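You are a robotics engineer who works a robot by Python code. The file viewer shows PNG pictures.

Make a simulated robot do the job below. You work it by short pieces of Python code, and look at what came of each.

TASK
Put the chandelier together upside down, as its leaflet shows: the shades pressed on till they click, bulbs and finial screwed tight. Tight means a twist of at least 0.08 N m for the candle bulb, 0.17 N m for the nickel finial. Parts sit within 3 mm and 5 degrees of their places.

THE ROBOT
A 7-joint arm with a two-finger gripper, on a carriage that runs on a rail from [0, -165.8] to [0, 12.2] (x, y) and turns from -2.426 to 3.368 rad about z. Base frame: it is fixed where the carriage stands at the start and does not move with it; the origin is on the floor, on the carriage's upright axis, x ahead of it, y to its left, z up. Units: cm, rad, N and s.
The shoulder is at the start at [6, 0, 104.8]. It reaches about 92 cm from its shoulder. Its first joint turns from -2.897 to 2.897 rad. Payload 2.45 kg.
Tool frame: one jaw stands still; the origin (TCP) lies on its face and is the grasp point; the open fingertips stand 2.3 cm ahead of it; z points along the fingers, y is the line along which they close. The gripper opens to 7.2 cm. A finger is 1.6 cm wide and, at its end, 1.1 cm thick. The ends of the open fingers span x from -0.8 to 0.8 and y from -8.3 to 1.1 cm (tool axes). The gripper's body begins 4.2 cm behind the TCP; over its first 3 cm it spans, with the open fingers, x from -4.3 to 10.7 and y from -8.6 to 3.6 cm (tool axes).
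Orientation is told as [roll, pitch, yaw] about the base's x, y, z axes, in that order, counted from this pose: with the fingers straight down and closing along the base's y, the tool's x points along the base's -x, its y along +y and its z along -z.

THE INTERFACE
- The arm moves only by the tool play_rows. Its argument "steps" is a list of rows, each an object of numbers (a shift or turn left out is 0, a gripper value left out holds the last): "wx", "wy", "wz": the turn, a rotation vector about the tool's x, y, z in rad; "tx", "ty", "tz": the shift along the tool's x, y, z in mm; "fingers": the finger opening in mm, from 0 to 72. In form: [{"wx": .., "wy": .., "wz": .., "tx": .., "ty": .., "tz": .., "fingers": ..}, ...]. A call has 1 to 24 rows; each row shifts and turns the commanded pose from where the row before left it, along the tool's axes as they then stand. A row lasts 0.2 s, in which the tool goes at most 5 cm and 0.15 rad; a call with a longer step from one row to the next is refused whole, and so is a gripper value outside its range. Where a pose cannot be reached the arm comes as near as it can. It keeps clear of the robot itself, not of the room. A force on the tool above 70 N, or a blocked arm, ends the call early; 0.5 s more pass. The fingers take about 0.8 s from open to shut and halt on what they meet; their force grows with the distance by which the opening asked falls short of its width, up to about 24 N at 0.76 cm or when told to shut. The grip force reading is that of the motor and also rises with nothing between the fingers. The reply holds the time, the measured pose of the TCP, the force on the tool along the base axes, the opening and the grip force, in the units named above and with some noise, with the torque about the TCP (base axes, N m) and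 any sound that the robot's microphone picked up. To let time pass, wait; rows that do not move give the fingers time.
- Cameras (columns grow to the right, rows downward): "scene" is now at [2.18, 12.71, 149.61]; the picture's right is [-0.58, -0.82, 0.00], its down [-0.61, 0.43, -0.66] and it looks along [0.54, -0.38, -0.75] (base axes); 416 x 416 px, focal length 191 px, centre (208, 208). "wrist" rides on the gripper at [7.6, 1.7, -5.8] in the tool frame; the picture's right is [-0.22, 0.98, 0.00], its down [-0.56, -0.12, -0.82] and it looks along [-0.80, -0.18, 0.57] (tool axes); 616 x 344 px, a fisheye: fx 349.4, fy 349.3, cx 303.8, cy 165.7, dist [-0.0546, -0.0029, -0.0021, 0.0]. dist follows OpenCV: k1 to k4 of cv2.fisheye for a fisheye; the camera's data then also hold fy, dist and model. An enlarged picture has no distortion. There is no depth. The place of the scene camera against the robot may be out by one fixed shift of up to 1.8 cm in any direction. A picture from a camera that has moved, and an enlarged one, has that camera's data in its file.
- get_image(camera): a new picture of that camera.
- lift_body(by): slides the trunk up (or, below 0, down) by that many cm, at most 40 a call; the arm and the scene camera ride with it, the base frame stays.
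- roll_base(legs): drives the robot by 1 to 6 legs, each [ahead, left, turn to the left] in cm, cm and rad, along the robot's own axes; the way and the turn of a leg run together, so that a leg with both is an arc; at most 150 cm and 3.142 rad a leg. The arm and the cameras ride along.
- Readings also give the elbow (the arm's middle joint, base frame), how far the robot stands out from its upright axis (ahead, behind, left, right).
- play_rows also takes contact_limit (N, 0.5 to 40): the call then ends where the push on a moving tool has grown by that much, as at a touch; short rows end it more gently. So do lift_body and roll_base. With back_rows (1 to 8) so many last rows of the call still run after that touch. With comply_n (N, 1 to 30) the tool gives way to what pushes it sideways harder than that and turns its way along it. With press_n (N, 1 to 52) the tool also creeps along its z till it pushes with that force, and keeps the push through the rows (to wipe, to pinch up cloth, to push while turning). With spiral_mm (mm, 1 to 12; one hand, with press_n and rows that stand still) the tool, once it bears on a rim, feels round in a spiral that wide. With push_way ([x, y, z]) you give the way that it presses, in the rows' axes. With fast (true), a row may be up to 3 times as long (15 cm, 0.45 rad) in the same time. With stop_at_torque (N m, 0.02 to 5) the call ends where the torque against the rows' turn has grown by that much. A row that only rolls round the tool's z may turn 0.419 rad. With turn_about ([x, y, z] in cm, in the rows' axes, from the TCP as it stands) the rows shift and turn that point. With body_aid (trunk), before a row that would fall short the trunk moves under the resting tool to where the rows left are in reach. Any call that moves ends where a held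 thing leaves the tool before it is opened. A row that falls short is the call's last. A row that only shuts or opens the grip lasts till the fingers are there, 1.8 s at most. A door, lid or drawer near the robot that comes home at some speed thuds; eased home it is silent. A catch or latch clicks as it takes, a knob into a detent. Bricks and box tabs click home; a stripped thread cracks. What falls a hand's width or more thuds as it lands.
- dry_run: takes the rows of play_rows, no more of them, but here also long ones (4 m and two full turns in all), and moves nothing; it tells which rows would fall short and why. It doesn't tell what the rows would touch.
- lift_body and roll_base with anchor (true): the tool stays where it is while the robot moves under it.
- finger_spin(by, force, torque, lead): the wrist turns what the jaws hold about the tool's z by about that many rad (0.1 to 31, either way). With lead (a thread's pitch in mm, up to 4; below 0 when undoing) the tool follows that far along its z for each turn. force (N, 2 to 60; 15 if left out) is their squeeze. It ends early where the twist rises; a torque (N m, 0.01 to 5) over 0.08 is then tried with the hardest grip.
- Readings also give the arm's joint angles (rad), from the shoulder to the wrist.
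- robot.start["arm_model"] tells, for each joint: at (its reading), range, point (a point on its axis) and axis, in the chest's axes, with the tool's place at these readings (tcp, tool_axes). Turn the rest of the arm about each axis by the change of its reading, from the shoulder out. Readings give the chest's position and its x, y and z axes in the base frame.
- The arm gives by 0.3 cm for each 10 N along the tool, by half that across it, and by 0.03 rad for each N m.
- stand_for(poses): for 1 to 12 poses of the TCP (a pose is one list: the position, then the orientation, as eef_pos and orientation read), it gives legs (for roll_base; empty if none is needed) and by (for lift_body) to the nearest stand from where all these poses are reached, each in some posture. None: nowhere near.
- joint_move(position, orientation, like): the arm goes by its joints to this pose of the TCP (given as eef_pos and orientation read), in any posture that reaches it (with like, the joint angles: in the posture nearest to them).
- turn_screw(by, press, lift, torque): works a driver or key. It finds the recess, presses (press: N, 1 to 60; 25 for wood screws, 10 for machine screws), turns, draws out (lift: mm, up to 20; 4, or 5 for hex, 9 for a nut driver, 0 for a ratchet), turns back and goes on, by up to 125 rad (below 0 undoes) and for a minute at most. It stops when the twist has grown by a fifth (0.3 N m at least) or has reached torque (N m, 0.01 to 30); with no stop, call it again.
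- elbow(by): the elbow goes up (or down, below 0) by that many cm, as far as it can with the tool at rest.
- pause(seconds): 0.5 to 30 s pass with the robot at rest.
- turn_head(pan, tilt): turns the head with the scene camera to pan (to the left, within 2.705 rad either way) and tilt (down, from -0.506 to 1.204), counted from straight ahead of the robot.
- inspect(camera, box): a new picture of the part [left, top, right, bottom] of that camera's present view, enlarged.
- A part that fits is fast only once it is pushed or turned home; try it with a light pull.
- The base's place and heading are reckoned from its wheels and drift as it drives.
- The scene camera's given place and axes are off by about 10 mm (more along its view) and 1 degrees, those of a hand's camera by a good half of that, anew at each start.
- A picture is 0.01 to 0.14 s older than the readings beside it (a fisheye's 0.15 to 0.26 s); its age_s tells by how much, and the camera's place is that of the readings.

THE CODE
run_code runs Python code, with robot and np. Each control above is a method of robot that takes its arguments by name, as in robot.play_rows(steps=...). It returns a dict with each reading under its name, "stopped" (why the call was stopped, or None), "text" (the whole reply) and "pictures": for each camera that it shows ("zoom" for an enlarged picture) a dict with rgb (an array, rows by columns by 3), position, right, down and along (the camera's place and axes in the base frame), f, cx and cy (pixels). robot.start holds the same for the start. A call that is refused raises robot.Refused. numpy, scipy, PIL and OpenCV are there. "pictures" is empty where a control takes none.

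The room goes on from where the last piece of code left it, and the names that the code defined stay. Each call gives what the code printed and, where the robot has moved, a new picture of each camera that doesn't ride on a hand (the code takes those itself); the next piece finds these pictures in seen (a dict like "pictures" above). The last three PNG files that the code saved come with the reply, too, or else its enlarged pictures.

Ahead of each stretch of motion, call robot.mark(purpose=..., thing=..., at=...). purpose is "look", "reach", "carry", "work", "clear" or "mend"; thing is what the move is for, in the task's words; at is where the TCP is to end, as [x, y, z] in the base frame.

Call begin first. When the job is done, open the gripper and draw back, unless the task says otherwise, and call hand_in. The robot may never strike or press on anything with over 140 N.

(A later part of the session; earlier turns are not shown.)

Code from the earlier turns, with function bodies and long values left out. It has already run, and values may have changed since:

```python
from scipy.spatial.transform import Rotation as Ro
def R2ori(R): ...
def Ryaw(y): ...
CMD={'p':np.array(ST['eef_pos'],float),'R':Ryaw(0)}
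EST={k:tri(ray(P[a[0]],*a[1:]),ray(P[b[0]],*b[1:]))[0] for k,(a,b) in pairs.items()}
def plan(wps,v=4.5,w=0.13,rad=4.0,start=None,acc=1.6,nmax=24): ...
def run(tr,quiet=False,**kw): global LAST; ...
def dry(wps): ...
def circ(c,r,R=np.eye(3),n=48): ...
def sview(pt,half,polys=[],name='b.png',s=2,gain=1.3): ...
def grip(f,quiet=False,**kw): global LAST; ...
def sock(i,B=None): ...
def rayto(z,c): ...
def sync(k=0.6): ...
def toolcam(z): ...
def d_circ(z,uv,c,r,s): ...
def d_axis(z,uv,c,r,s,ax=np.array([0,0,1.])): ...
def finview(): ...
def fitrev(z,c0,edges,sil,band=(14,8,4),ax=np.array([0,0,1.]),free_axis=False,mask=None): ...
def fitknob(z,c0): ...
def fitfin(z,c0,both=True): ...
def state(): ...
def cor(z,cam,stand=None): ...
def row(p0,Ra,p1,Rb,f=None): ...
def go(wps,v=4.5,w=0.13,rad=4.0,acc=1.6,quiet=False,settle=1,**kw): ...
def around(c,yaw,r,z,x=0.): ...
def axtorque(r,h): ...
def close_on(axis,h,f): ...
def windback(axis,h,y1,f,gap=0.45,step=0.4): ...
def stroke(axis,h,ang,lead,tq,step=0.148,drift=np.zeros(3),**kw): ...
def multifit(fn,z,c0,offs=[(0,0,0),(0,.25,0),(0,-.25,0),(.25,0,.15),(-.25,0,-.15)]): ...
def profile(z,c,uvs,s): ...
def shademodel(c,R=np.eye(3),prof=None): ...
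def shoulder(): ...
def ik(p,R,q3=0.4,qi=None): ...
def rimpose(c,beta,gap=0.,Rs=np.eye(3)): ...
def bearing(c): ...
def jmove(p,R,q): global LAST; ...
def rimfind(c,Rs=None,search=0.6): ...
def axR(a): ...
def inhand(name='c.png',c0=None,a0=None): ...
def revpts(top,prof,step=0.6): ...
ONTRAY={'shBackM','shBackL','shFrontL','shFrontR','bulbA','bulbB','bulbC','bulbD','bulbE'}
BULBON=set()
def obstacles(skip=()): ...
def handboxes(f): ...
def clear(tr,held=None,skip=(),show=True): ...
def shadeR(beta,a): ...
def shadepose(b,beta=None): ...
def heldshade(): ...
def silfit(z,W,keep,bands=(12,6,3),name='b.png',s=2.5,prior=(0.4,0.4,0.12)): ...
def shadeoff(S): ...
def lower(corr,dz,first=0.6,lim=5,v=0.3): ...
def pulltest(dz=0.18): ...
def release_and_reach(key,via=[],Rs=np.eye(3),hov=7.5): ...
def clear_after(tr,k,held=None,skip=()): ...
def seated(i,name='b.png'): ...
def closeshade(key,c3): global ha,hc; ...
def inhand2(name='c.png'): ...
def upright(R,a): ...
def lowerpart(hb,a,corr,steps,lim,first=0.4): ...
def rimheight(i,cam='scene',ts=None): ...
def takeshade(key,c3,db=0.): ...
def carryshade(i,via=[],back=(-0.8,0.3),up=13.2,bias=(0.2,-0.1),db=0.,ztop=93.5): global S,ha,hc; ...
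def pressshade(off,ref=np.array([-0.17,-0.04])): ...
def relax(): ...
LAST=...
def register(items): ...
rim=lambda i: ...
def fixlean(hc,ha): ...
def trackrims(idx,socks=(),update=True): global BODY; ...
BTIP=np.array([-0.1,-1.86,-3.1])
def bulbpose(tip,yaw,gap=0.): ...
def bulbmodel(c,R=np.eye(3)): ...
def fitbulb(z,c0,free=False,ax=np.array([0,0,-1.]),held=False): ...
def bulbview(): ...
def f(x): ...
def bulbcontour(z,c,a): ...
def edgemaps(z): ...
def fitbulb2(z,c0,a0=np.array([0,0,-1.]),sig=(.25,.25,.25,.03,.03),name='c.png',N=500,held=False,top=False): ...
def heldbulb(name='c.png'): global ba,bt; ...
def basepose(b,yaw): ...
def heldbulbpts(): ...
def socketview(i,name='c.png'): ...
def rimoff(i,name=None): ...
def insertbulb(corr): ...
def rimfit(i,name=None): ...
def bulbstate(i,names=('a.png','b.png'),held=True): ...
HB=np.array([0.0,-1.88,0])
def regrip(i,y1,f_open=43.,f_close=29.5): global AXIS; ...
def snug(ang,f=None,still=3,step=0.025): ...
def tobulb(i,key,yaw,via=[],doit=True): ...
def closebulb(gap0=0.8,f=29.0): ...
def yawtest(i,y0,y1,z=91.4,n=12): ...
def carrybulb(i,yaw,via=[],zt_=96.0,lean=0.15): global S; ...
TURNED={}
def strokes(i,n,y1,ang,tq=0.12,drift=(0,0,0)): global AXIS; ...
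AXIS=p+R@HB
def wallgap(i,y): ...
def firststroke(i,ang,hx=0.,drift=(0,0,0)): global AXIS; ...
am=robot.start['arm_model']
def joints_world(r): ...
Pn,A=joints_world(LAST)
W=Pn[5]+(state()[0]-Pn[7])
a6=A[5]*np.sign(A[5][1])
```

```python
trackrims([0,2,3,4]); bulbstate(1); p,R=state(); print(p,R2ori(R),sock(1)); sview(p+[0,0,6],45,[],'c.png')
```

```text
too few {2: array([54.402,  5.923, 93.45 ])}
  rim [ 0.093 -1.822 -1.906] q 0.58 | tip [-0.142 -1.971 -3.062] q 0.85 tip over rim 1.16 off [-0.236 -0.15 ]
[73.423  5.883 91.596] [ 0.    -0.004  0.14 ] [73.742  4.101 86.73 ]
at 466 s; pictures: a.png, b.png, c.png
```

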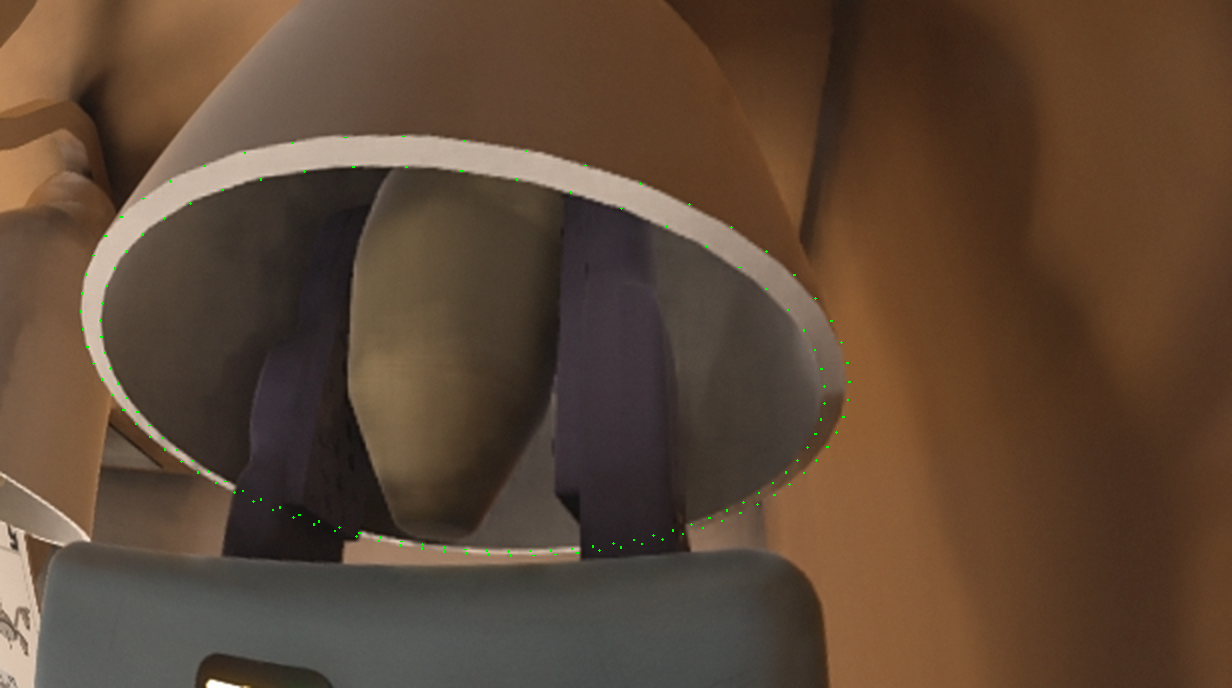

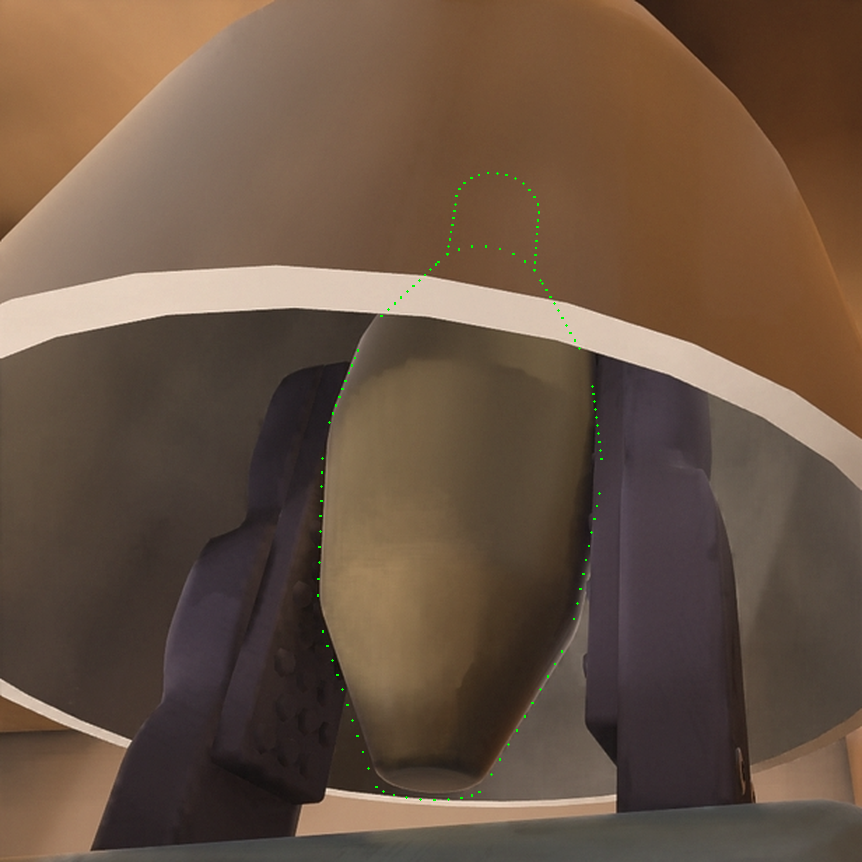

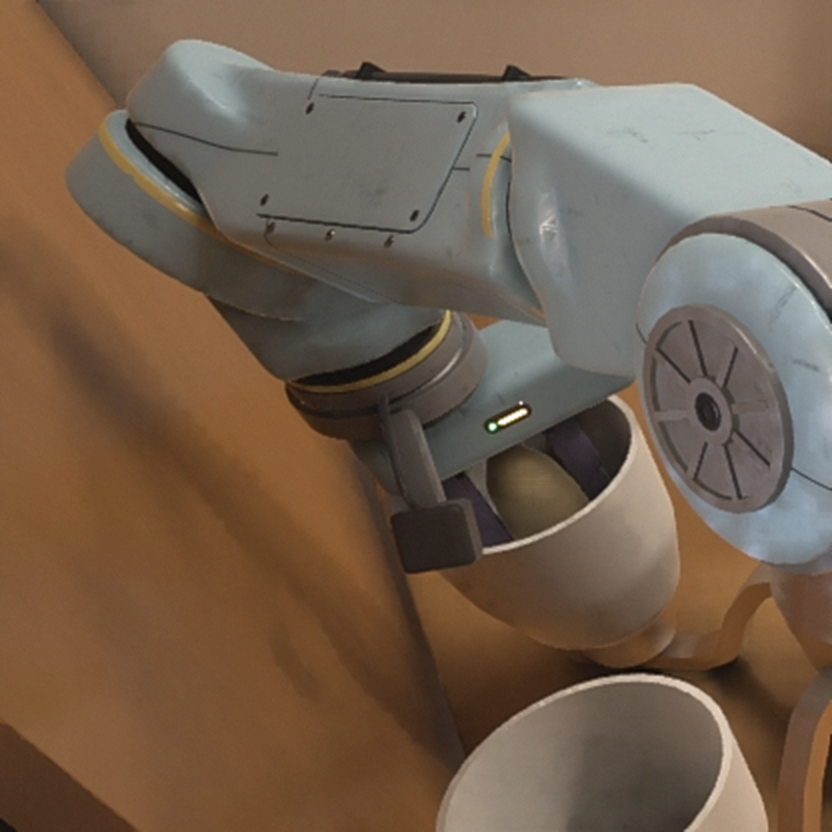

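```python
print(sock(2))
p,R=state(); CMD['p']=p; AXIS=p+R@HB+[.15,0,0]
s=strokes(1,1,2.75,2.75,tq=0.2,drift=(-.15,.02,0)); print(s)
if s=='more': print(strokes(1,1,2.75,2.75,tq=0.13,drift=(-.15,.02,0)))
bulbstate(1)
```

```text
[54.399  5.858 86.73 ]
  rim [ 0.116 -2.307 -1.894] q 0.64 | tip [ 0.128 -2.318 -3.042] q 0.92 tip over rim 1.15 off [ 0.012 -0.012]
   F at close [0.4, -0.4, 0.0]
stroke 2.76 None F [-3.9, -1.2, 2.9] T [-0.2, 0.05, -0.05] axis twist 0.012 w 3.3 11.8 axis err [-0.187  0.084  0.115] t 474.2 []
   turned 16.44 [44.34, -7.8, 113.68]
more
  rim [ 0.008 -2.146 -2.103] q 0.62 | tip [-0.057 -2.199 -3.126] q 0.92 tip over rim 1.02 off [-0.065 -0.052]
   F at close [1.8, -1.4, -0.5]
stroke 2.38 stopped in row 18: the torque grew by the amount asked; the commanded pose is now the measured one F [1.2, 2.4, 0.5] T [-0.01, 0.0, -0.12] axis twist -0.149 w 3.37 11.5 axis err [-0.189  0.029 -0.008] t 482.5 []
   turned 18.82 [44.6, -9.65, 114.28]
stop
  rim [ 0.031 -1.895 -2.22 ] q 0.53 | tip [-0.244 -2.001 -3.095] q 0.88 tip over rim 0.87 off [-0.275 -0.107]
at 483 s; pictures: scene, a.png, b.png
```

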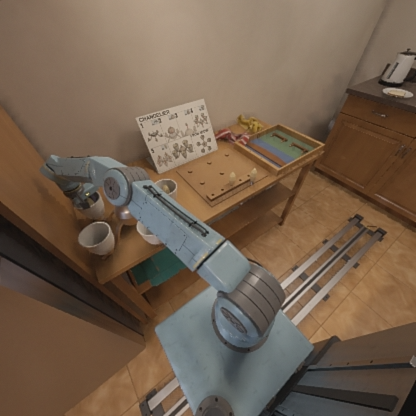

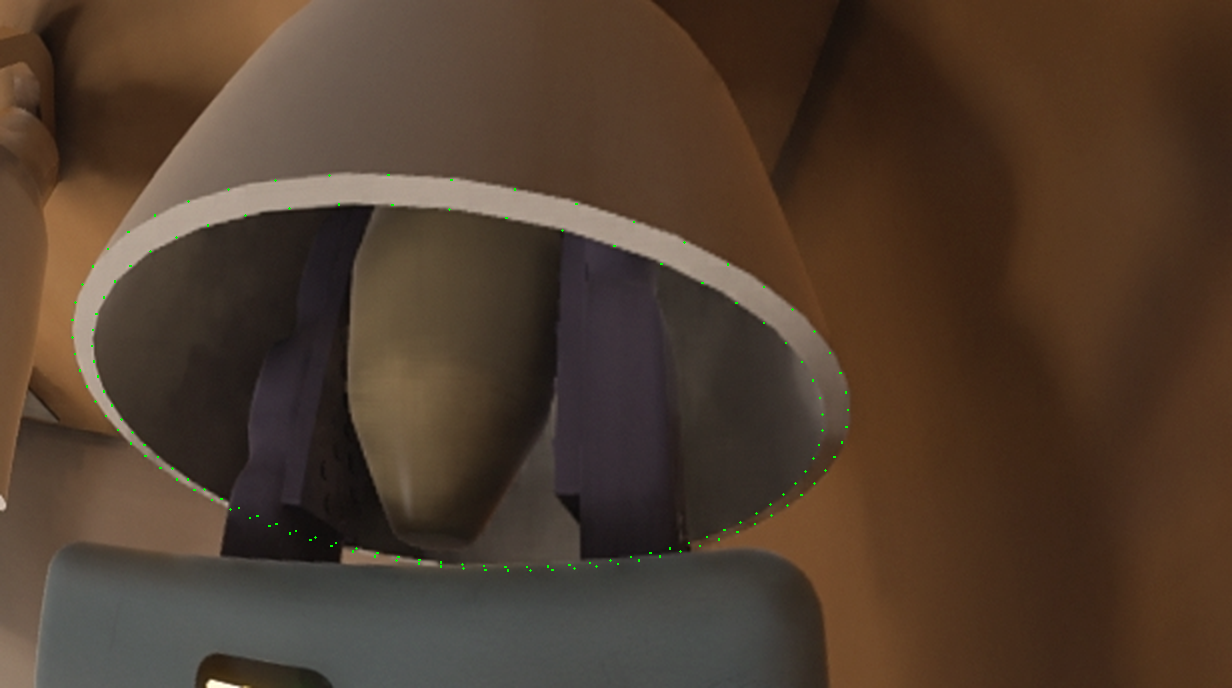

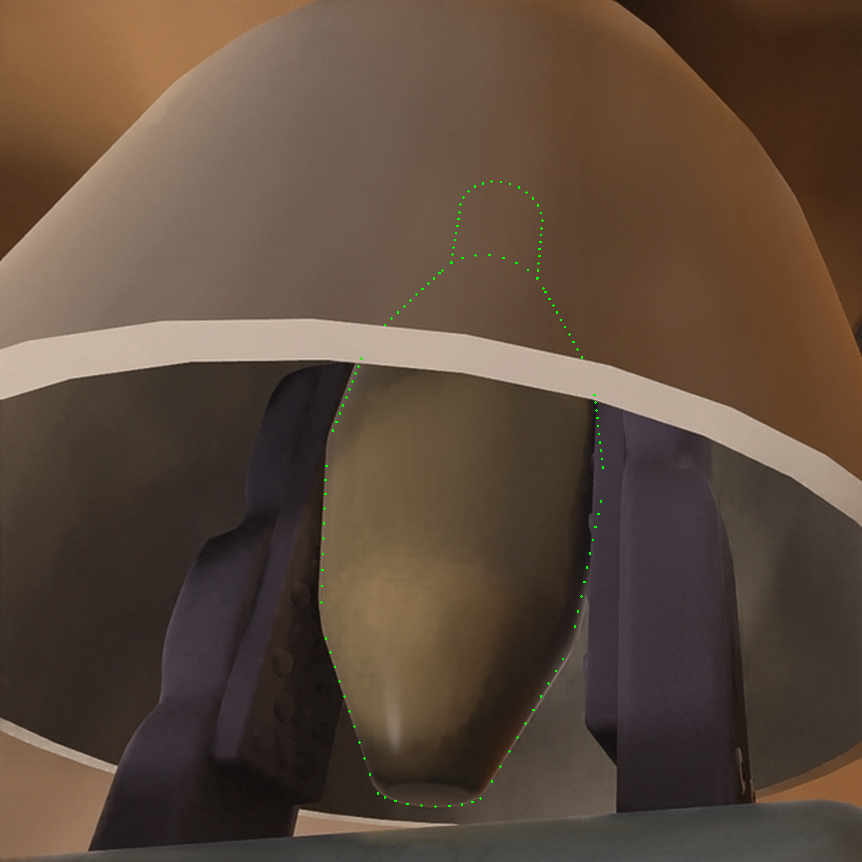

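```python
def finish():
    global AXIS
    p,R=state(); AXIS=p+R@HB; CMD['p']=p
    r,tw=snug(0.085,25.5,still=2,step=0.03)
    for k in range(4):
        if tw>=0.145 or r['stopped'] or r.get('heard'): break
        r,tw=snug(0.04,still=2,step=0.04)
    return tw
finish()
```

```text
snug yaw 0.295 (cmd 0.284) None F [3.27, -0.12, 0.07] T [0.03, 0.01, 0.17] twist 0.116 w 3.29 22.9 None 484.9
snug yaw 0.266 (cmd 0.244) None F [7.44, 1.81, 0.31] T [0.15, -0.05, 0.47] twist 0.342 w 3.29 22.9 None 486.1
at 486 s; pictures: scene
```

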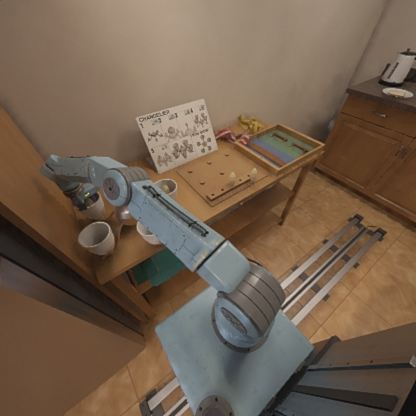

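```python
def tobulb(i,key,yaw,via=[],doit=True,f=61.,gap=1.35):
    p,R=state(); Rn=CMD['R']; p1=np.r_[CMD['p'][:2],p[2]]+Rn@[0,0.42,0]
    g,Rg=bulbpose(EST[key],yaw,gap); y0=R2ori(Rn)[2]; g=g+[0,0,.1]
    ym=y0+np.clip(yaw-y0,-.1,.1)
    wp=[(p1+[0,0,4.5],Rn,43),(p1+[0,0,9.5],Ryaw(ym),43)]+[(np.array(v,float),Ryaw(y),43) for v,y in via]+[(g+[0,0,12.5],Rg,f),(g+[0,0,6.5],Rg,f),(g,Rg,f)]
    sv=dict(CMD); CMD['f']=43.
    tr=[(p1+[0,0,.15],Rn,43.)]+plan(wp,rad=[1,4]+[6]*len(via)+[5,1],start=(p1+[0,0,.15],Rn),acc=1.0,w=0.14)
    ok=dry(wp); c=clear_after(tr,5,skip=[key]); CMD.update(sv); print(len(tr),'rows')
    if not(ok and c>0.7 and doit): return False
    robot.mark(purpose='clear',thing='candle bulb in its socket',at=(p1+[0,0,9]).tolist())
    r=grip(43,True); print('open',r['grip_width'],r['ft_force'],r.get('heard'),state()[0]-CMD['p'],R2ori(state()[1])-R2ori(CMD['R'])); sync(0.7)
    robot.mark(purpose='reach',thing='next candle bulb on the tray',at=g.tolist())
    r=run(tr+[tr[-1]]*(len(tr)<24)); BULBON.add(i); return not r['stopped']
def closebulb(gap0=1.35,f=29.0):
    p,R=state(); up=R.T@[0,0,1.]; c0=BTIP-[0,gap0,0]-R.T@(p-CMD['p'])+[.1,.15,.1]
    x,a,q=fitbulb2(bulbview(),c0,a0=up,sig=(.25,.25,.25,.015,.015),name='a.png'); print('bulb at',x,a,round(q,2),'expected',c0)
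    if q<0.55 or np.abs(x-c0).max()>0.6: return False
    CMD['p'],CMD['R']=p,R; Rn=Ryaw(R2ori(R)[2]); tip=p+R@(x-3.8*a)+[0,0,3.8]; t=tip-Rn@(BTIP+[.07,-0.06,0]); t[2]=0.7*t[2]+0.3*p[2]
    r=run([(p+(t-p)*.5,Rn,None),(p+(t-p)*.85,Rn,None),(t,Rn,None),(t,Rn,None),(t,Rn,f)],quiet=True); print(r['ft_force'],r['grip_width'],r['finger_force'],r['stopped'],r.get('heard'))
    heldbulb(); return 3.1<r['grip_width']<3.7
ok=tobulb(1,'bulbD',1.2,via=[([70.5,-9,102],0.55)],doit=False)
```

```text
every row is in reach
clear [('cam-bulbE', 2.26), ('fix-bulb4', 4.54), ('fix-dome', 4.79), ('fix-shade4', 5.17), ('fix-shade1', 5.48), ('mov-shade1', 5.55)]
25 rows
at 486 s; pictures: scene
```

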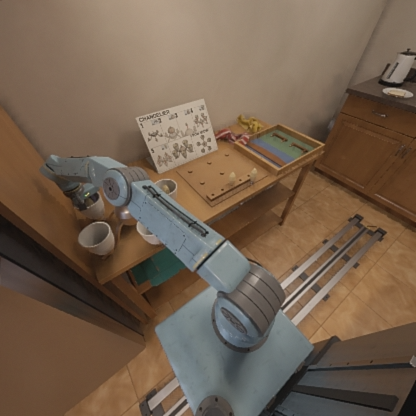

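```python
_plan=plan
def plan(wps,v=4.75,w=0.13,rad=4.0,start=None,acc=1.6,nmax=24): return _plan(wps,v,w,rad,start,acc,nmax)
ok=tobulb(1,'bulbD',1.6)
if ok:
    ok=closebulb(); print(ok); trackrims(range(5))
```

```text
every row is in reach
clear [('cam-bulbE', 1.12), ('fix-dome', 2.21), ('fix-bulb4', 3.63), ('fix-shade4', 4.46), ('mov-shade4', 4.6), ('mov-shade0', 4.86)]
25 rows
open 4.3 [-0.5, 1.5, -0.8] None [-0.032 -0.021  0.028] [-0.002 -0.011  0.023]
stopped: None | time_s=493.1 ft_force=[-0.4, 1.0, 0.0] ft_torque=[-0.02, -0.03, 0.02] grip_width=6.14 finger_force=0.0 joint angles=[1.143, 1.038, 0.749, 1.536, -1.121, 1.07, -1.977] elbow=[23.59, -51.18, 123.28] | trunk [-53.2, 5.8] base [-0.13, -19.26, 0.004]
    joints allow a turn about the tool's z of : [6.283, -1.047]
   tcp [ 50.609 -57.073  87.232] ori [ 0.003 -0.004  1.587] | cmd [ 51.094 -57.192  87.361] [0.  0.  1.6]
bulb at [ 0.12  -3.504 -3.253] [ 0.004  0.008 -1.   ] 0.72 expected [ 0.126 -3.543 -3.131]
[0.5, 1.1, 0.4] 3.29 13.6 None None
held tip [-0.029 -1.725 -3.087] axis [-0.008  0.041 -0.999] base [ 0.05  -2.122  6.505] q 0.71 world axis [-0.046  0.007  0.999]
True
body [62.876 -8.347] -23.25 change [ 0.015 -0.015] -0.06 used [0, 1, 2, 3, 4] res [-0.06  0.01 -0.02 -0.02  0.01 -0.07  0.06  0.04  0.01  0.03]
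at 495 s; pictures: scene, a.png, c.png
```

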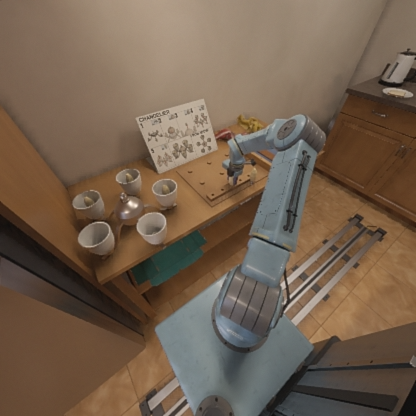

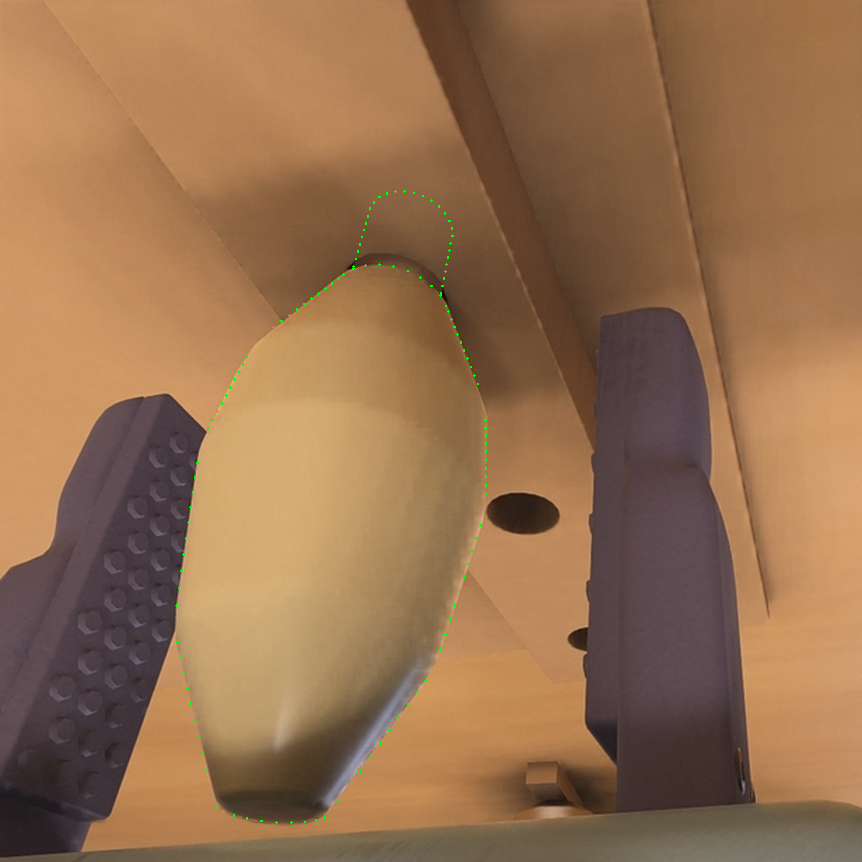

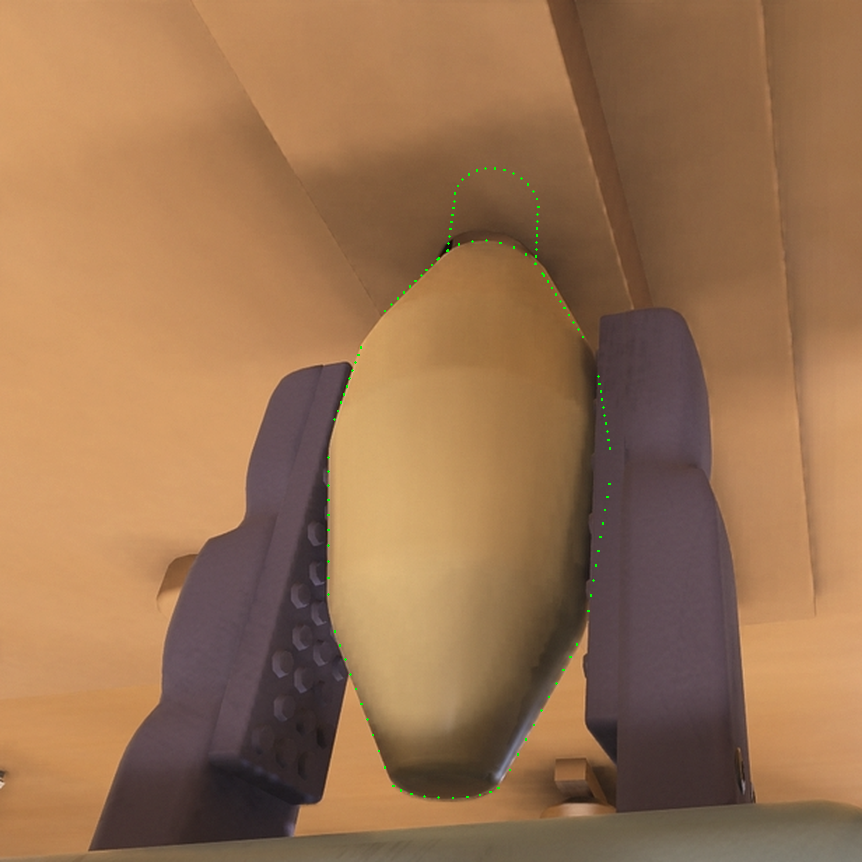

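```python
ONTRAY.discard('bulbD'); o=carrybulb(2,2.35,zt_=96.4)
```

```text
22 rows
every row is in reach
clear [('fix-shade2', 1.09), ('body-wall', 1.34), ('box-wall', 1.46), ('mov-shade2', 1.8), ('held-shade2', 2.74), ('held-shade4', 3.34)]
stopped: None | time_s=499.9 ft_force=[-0.5, 0.5, -0.8] ft_torque=[0.01, -0.01, 0.0] grip_width=3.29 finger_force=13.6 joint angles=[0.108, 0.897, 0.93, 1.747, -1.173, 1.134, -1.477] elbow=[39.29, -19.68, 128.54] | trunk [-53.2, 5.8] base [-0.13, -19.26, 0.004]
    joints allow a turn about the tool's z of : [6.283, -1.571]
   tcp [52.878  4.657 94.027] ori [ 0.002 -0.003  2.35 ] | cmd [53.097  4.538 94.13 ] [0.   0.   2.35]
held tip [-0.126 -1.788 -3.052] axis [-0.017  0.027 -0.999] base [ 0.038 -2.046  6.543] q 0.82 world axis [-0.028 -0.007  1.   ]
socket seen-known [ 0.014 -0.11   0.   ] 0.5 rim [0.038 0.078 0.   ] [ 0.084 -0.081  0.123] 0.7 | base-socket [-0.101  0.329  0.75 ]
rimfit world [54.509  5.768 93.567] -known [ 0.082 -0.084  0.117] q 0.60 base-rim [-0.169  0.304]
at 500 s; pictures: scene, b.png, a.png, c.png
```

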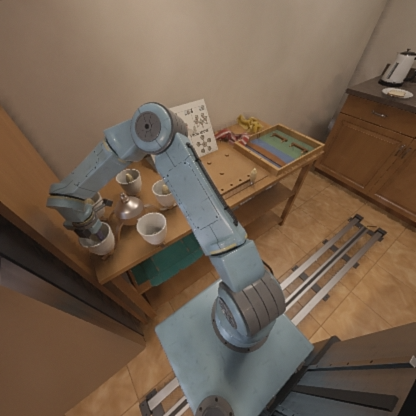

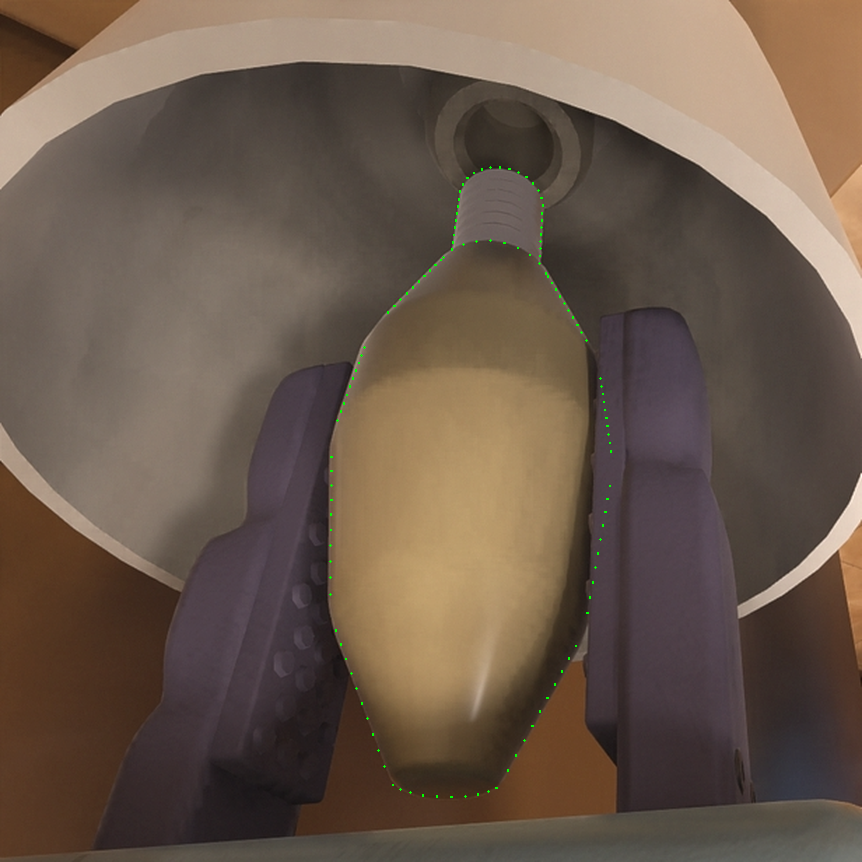

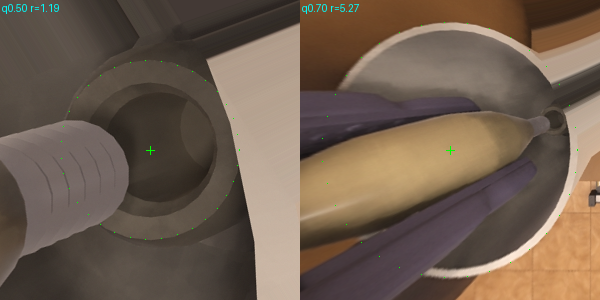

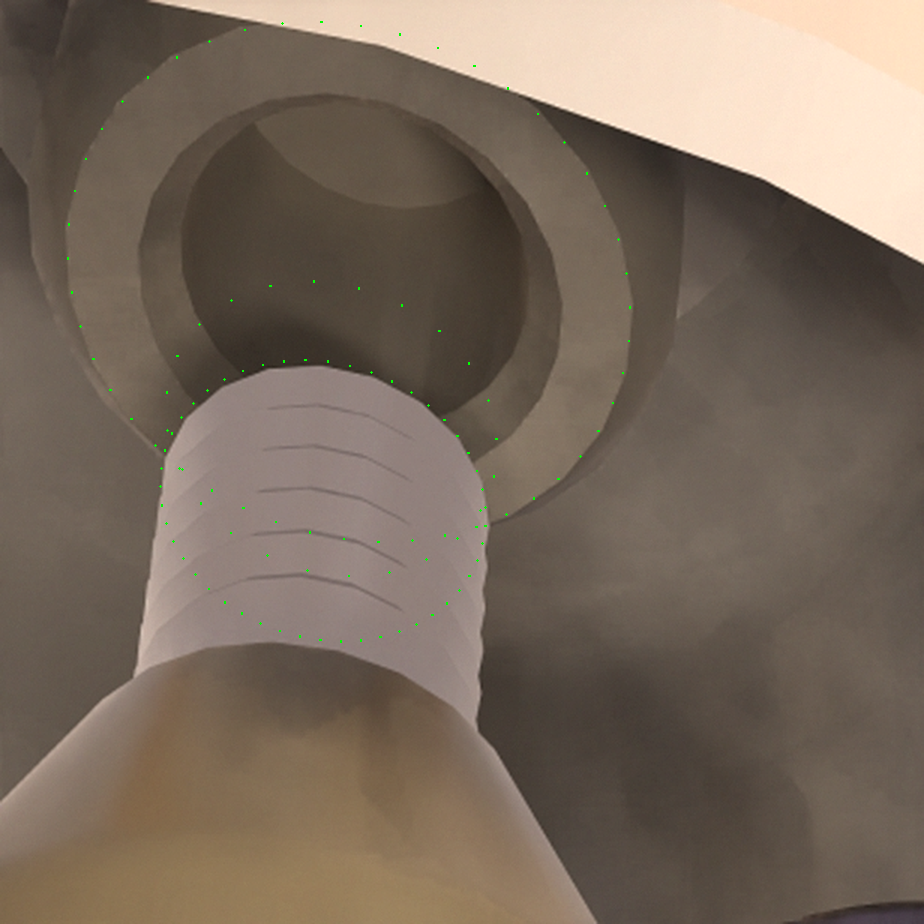

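```python
r=insertbulb(np.array([0.14,-0.32])); bulbstate(2)
```

```text
stopped: stopped in row 7: the force on the tool changed by as much as was asked; the commanded pose now lies on the row's line, as far along as the tool got | time_s=501.9 ft_force=[-1.5, -1.0, -0.5] ft_torque=[-0.05, 0.07, 0.0] grip_width=3.29 finger_force=13.5 joint angles=[0.112, 0.927, 0.93, 1.737, -1.19, 1.143, -1.48] elbow=[39.91, -19.68, 127.52] | trunk [-53.2, 5.8] base [-0.13, -19.26, 0.004]
    joints allow a turn about the tool's z of : [6.283, -1.571]
    stopped in row 7 : the force on the tool changed by as much as was asked; the commanded pose now lies on the row's line, as far along as the tool got
   tcp [53.038  4.417 92.842] ori [ 0.015 -0.009  2.35 ] | cmd [53.218  4.301 90.801] [ 0.013 -0.009  2.35 ]
  rim [-0.085 -1.87  -0.658] q 0.62 | tip [-0.061 -1.931 -3.414] q 0.77 tip over rim 2.76 off [ 0.024 -0.061]
at 502 s; pictures: scene, a.png, b.png
```

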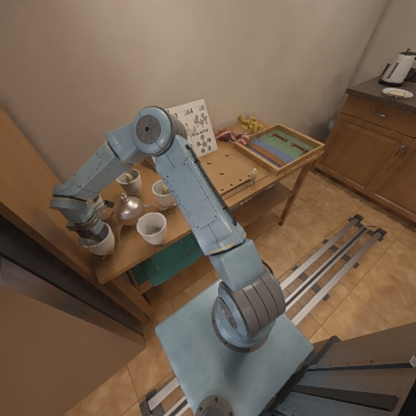

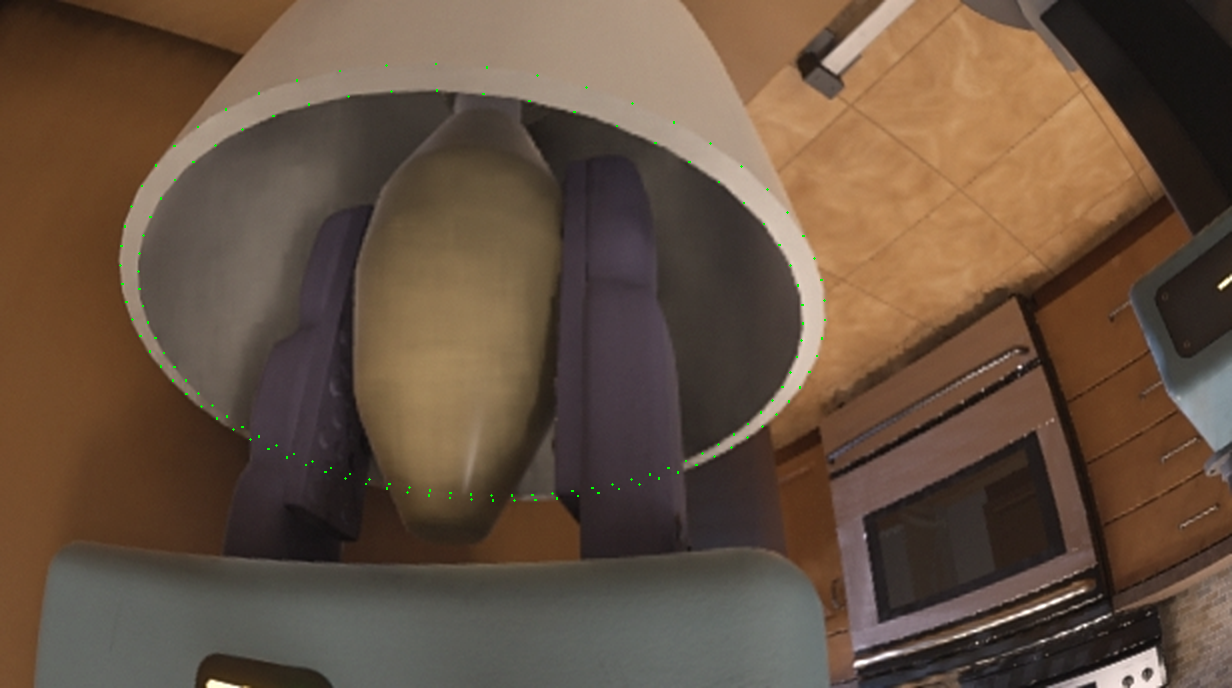

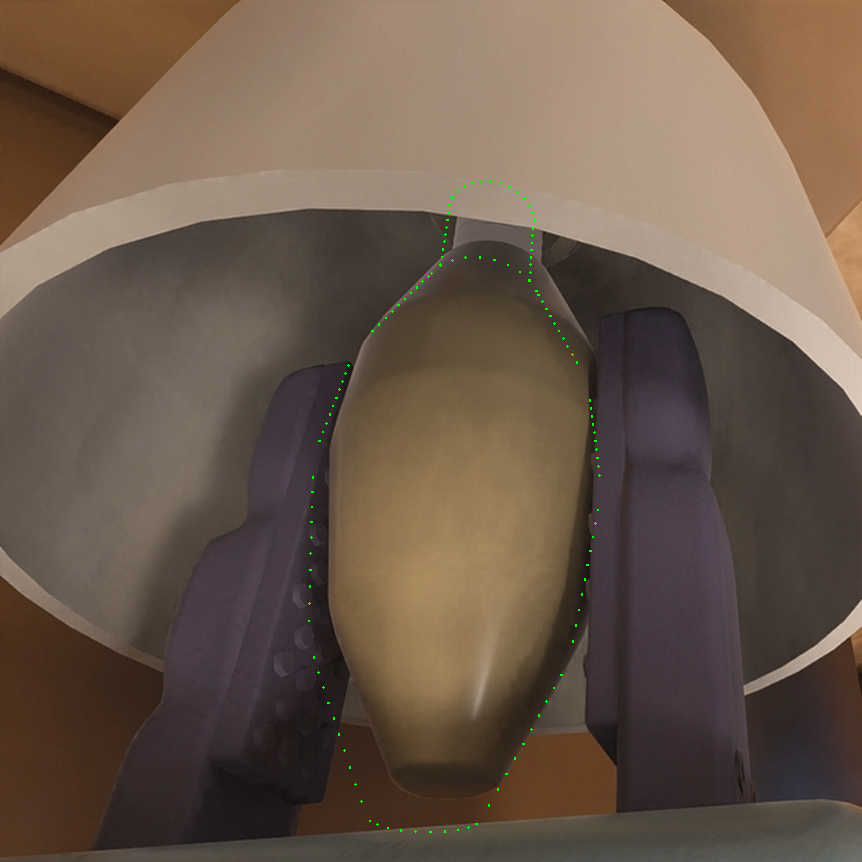

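```python
p0=CMD['p']+[-0.09,-0.04,0]; Rn=CMD['R']
r=run([(p0-[0,0,d],Rn,None) for d in np.arange(0.05,1.4,0.2)],contact_limit=5)
if r['stopped']: CMD['p']=np.r_[p0[:2],state()[0][2]]; CMD['R']=Rn
bulbstate(2)
```

```text
stopped: stopped in row 7: the force on the tool changed by as much as was asked; the commanded pose now lies on the row's line, as far along as the tool got | time_s=503.7 ft_force=[1.0, 0.5, -0.2] ft_torque=[0.03, -0.05, 0.02] grip_width=3.29 finger_force=13.5 joint angles=[0.11, 0.934, 0.923, 1.747, -1.197, 1.122, -1.464] elbow=[40.09, -19.71, 127.32] | trunk [-53.2, 5.8] base [-0.13, -19.26, 0.004]
    joints allow a turn about the tool's z of : [6.283, -1.571]
    stopped in row 7 : the force on the tool changed by as much as was asked; the commanded pose now lies on the row's line, as far along as the tool got
   tcp [53.002  4.491 92.267] ori [ 0.011 -0.008  2.351] | cmd [53.128  4.261 91.592] [ 0.013 -0.009  2.35 ]
  rim [-0.05  -1.914 -1.29 ] q 0.60 | tip [-0.06  -2.    -3.404] q 0.76 tip over rim 2.11 off [-0.01  -0.086]
at 504 s; pictures: scene, a.png, b.png
```

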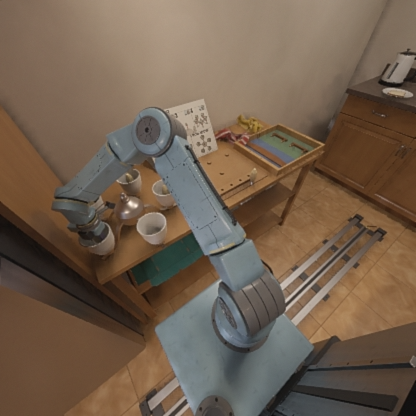

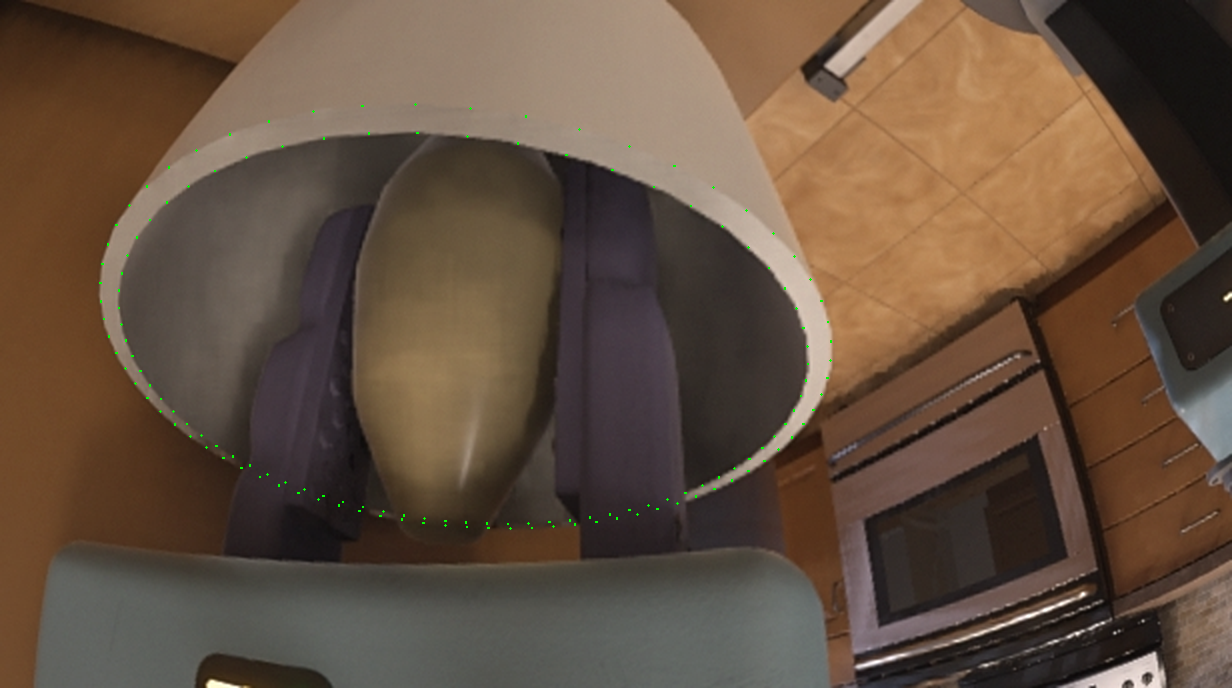

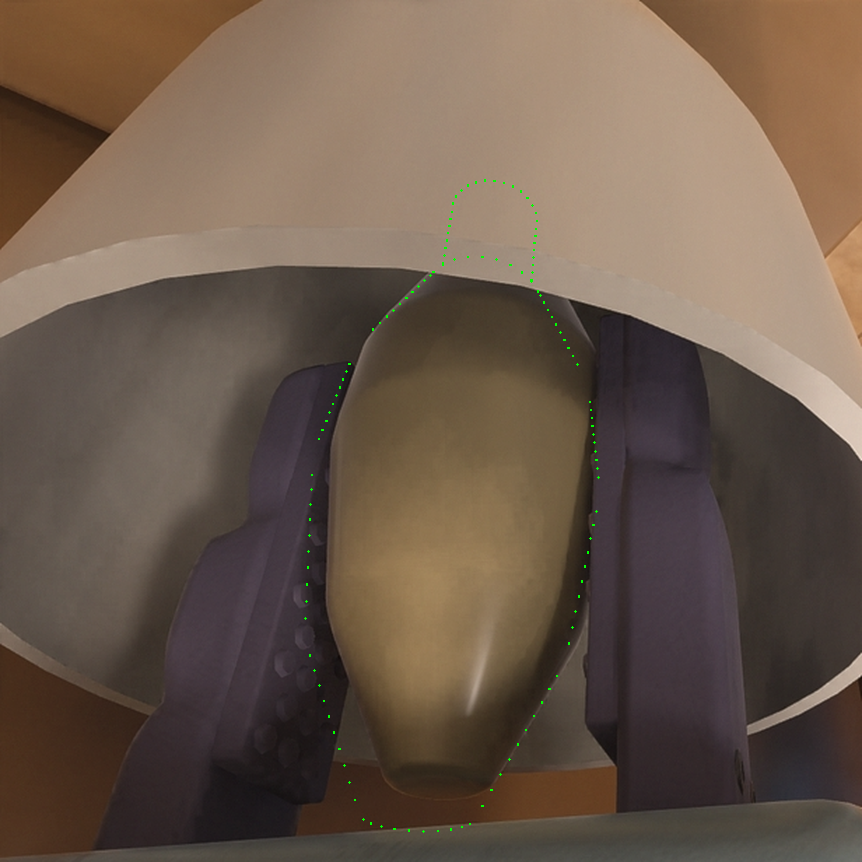

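```python
Pn,A=joints_world(LAST); W=Pn[5]+(state()[0]-Pn[7]); a6=-A[5]*np.sign(A[5][2]); print(W,a6,A[4])
Sx=cor(robot.get_image(camera='scene')['pictures']['scene'],'scene'); d=W-Sx['position']; d/=np.linalg.norm(d)
z=sview(W-[0,0,4],35,[circ(W,5.2,axR(d),90),circ(W+a6*4,3.5,axR(a6),60),np.array([[W[0],13.7,zz] for zz in np.arange(95,116,1.)])],'a.png',2)
```

```text
[ 53.271   4.54  110.425] [-0.679  0.545 -0.492] [ 0.293  0.759 -0.582]
at 504 s; pictures: a.png
```

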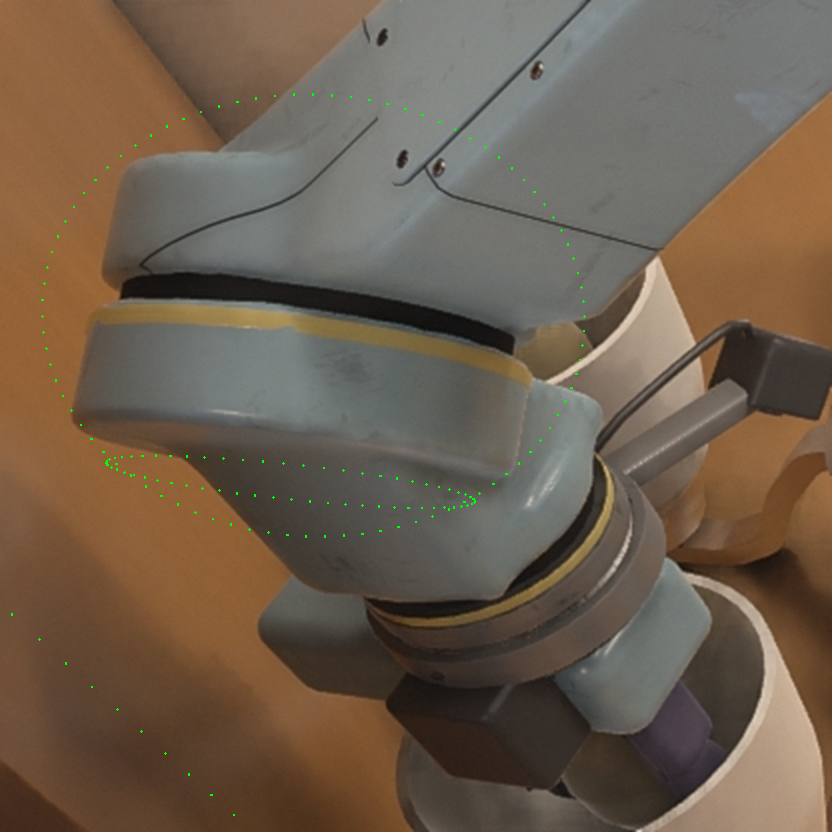

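```python
def regrip(i,y1,f_open=43.,f_close=29.5):
    global AXIS
    r=windback(AXIS,HB,y1,f_open,gap=0.42)
    if r['stopped'] or r.get('heard'): print('windback',r['stopped'],r.get('heard'),r['ft_force'])
    cr,qr=rimfit(i,'a.png'); he=1.76-0.28*TURNED[i]/(2*np.pi); up=state()[1].T@[0,0,1.]
    if r['stopped'] or qr<0.35 or np.abs(cr[:2]-[0.05,-2.27]).max()>0.6 or np.linalg.norm(r['ft_force'])>3.5: print(cr,qr,r['ft_force']); return None
    t,a,q=fitbulb2(bulbview(),cr-[0,0,he],a0=up,sig=(.06,.06,.08,.006,.006),name='b.png',N=60,top=True)
    print('  rim',cr,'q %.2f'%qr,'tip over rim %.2f (expected %.2f) q %.2f'%(cr[2]-t[2],he,q),'tcp',state()[0],R2ori(state()[1]))
    dz=np.clip(cr[2]-he+3.1,-.25,.25)*0.7
    AXIS=CMD['p']+CMD['R']@np.array([cr[0]-0.03,cr[1]-0.03,dz])
    r=close_on(AXIS,HB,f_close)
    if r.get('heard'): print('close heard',r['heard'])
    return cr[2]-t[2]
r=firststroke(2,1.6,-0.05)
if r and not r['stopped']: print(strokes(2,2,2.42,1.72,tq=0.18))
sview(state()[0]+[0,0,10],50,[],'c.png')
```

```text
every row is in reach
stroke 1.59 None F [-1.2, 0.9, 0.4] T [0.03, 0.06, 0.05] axis twist 0.057 w 3.29 13.2 axis err [-0.151  0.074 -0.098] t 506.7 []
[-0.084, 0.838, 0.654, 1.705, -0.915, 0.969, 0.031] [37.89, -13.96, 129.75]
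  rim [ 0.086 -2.445 -1.429] q 0.62 tip over rim 1.70 (expected 1.69) q 0.87 tcp [52.594  3.855 92.003] [0.002 0.003 2.425]
   F at close [-1.9, -2.5, 0.0]
stroke 1.72 None F [-7.9, -1.1, 0.3] T [0.04, 0.06, -0.11] axis twist 0.012 w 3.33 11.5 axis err [-0.322  0.065  0.084] t 513.0 []
   turned 3.32 [37.93, -13.83, 129.8]
force
at 513 s; pictures: scene, a.png, b.png, c.png
```

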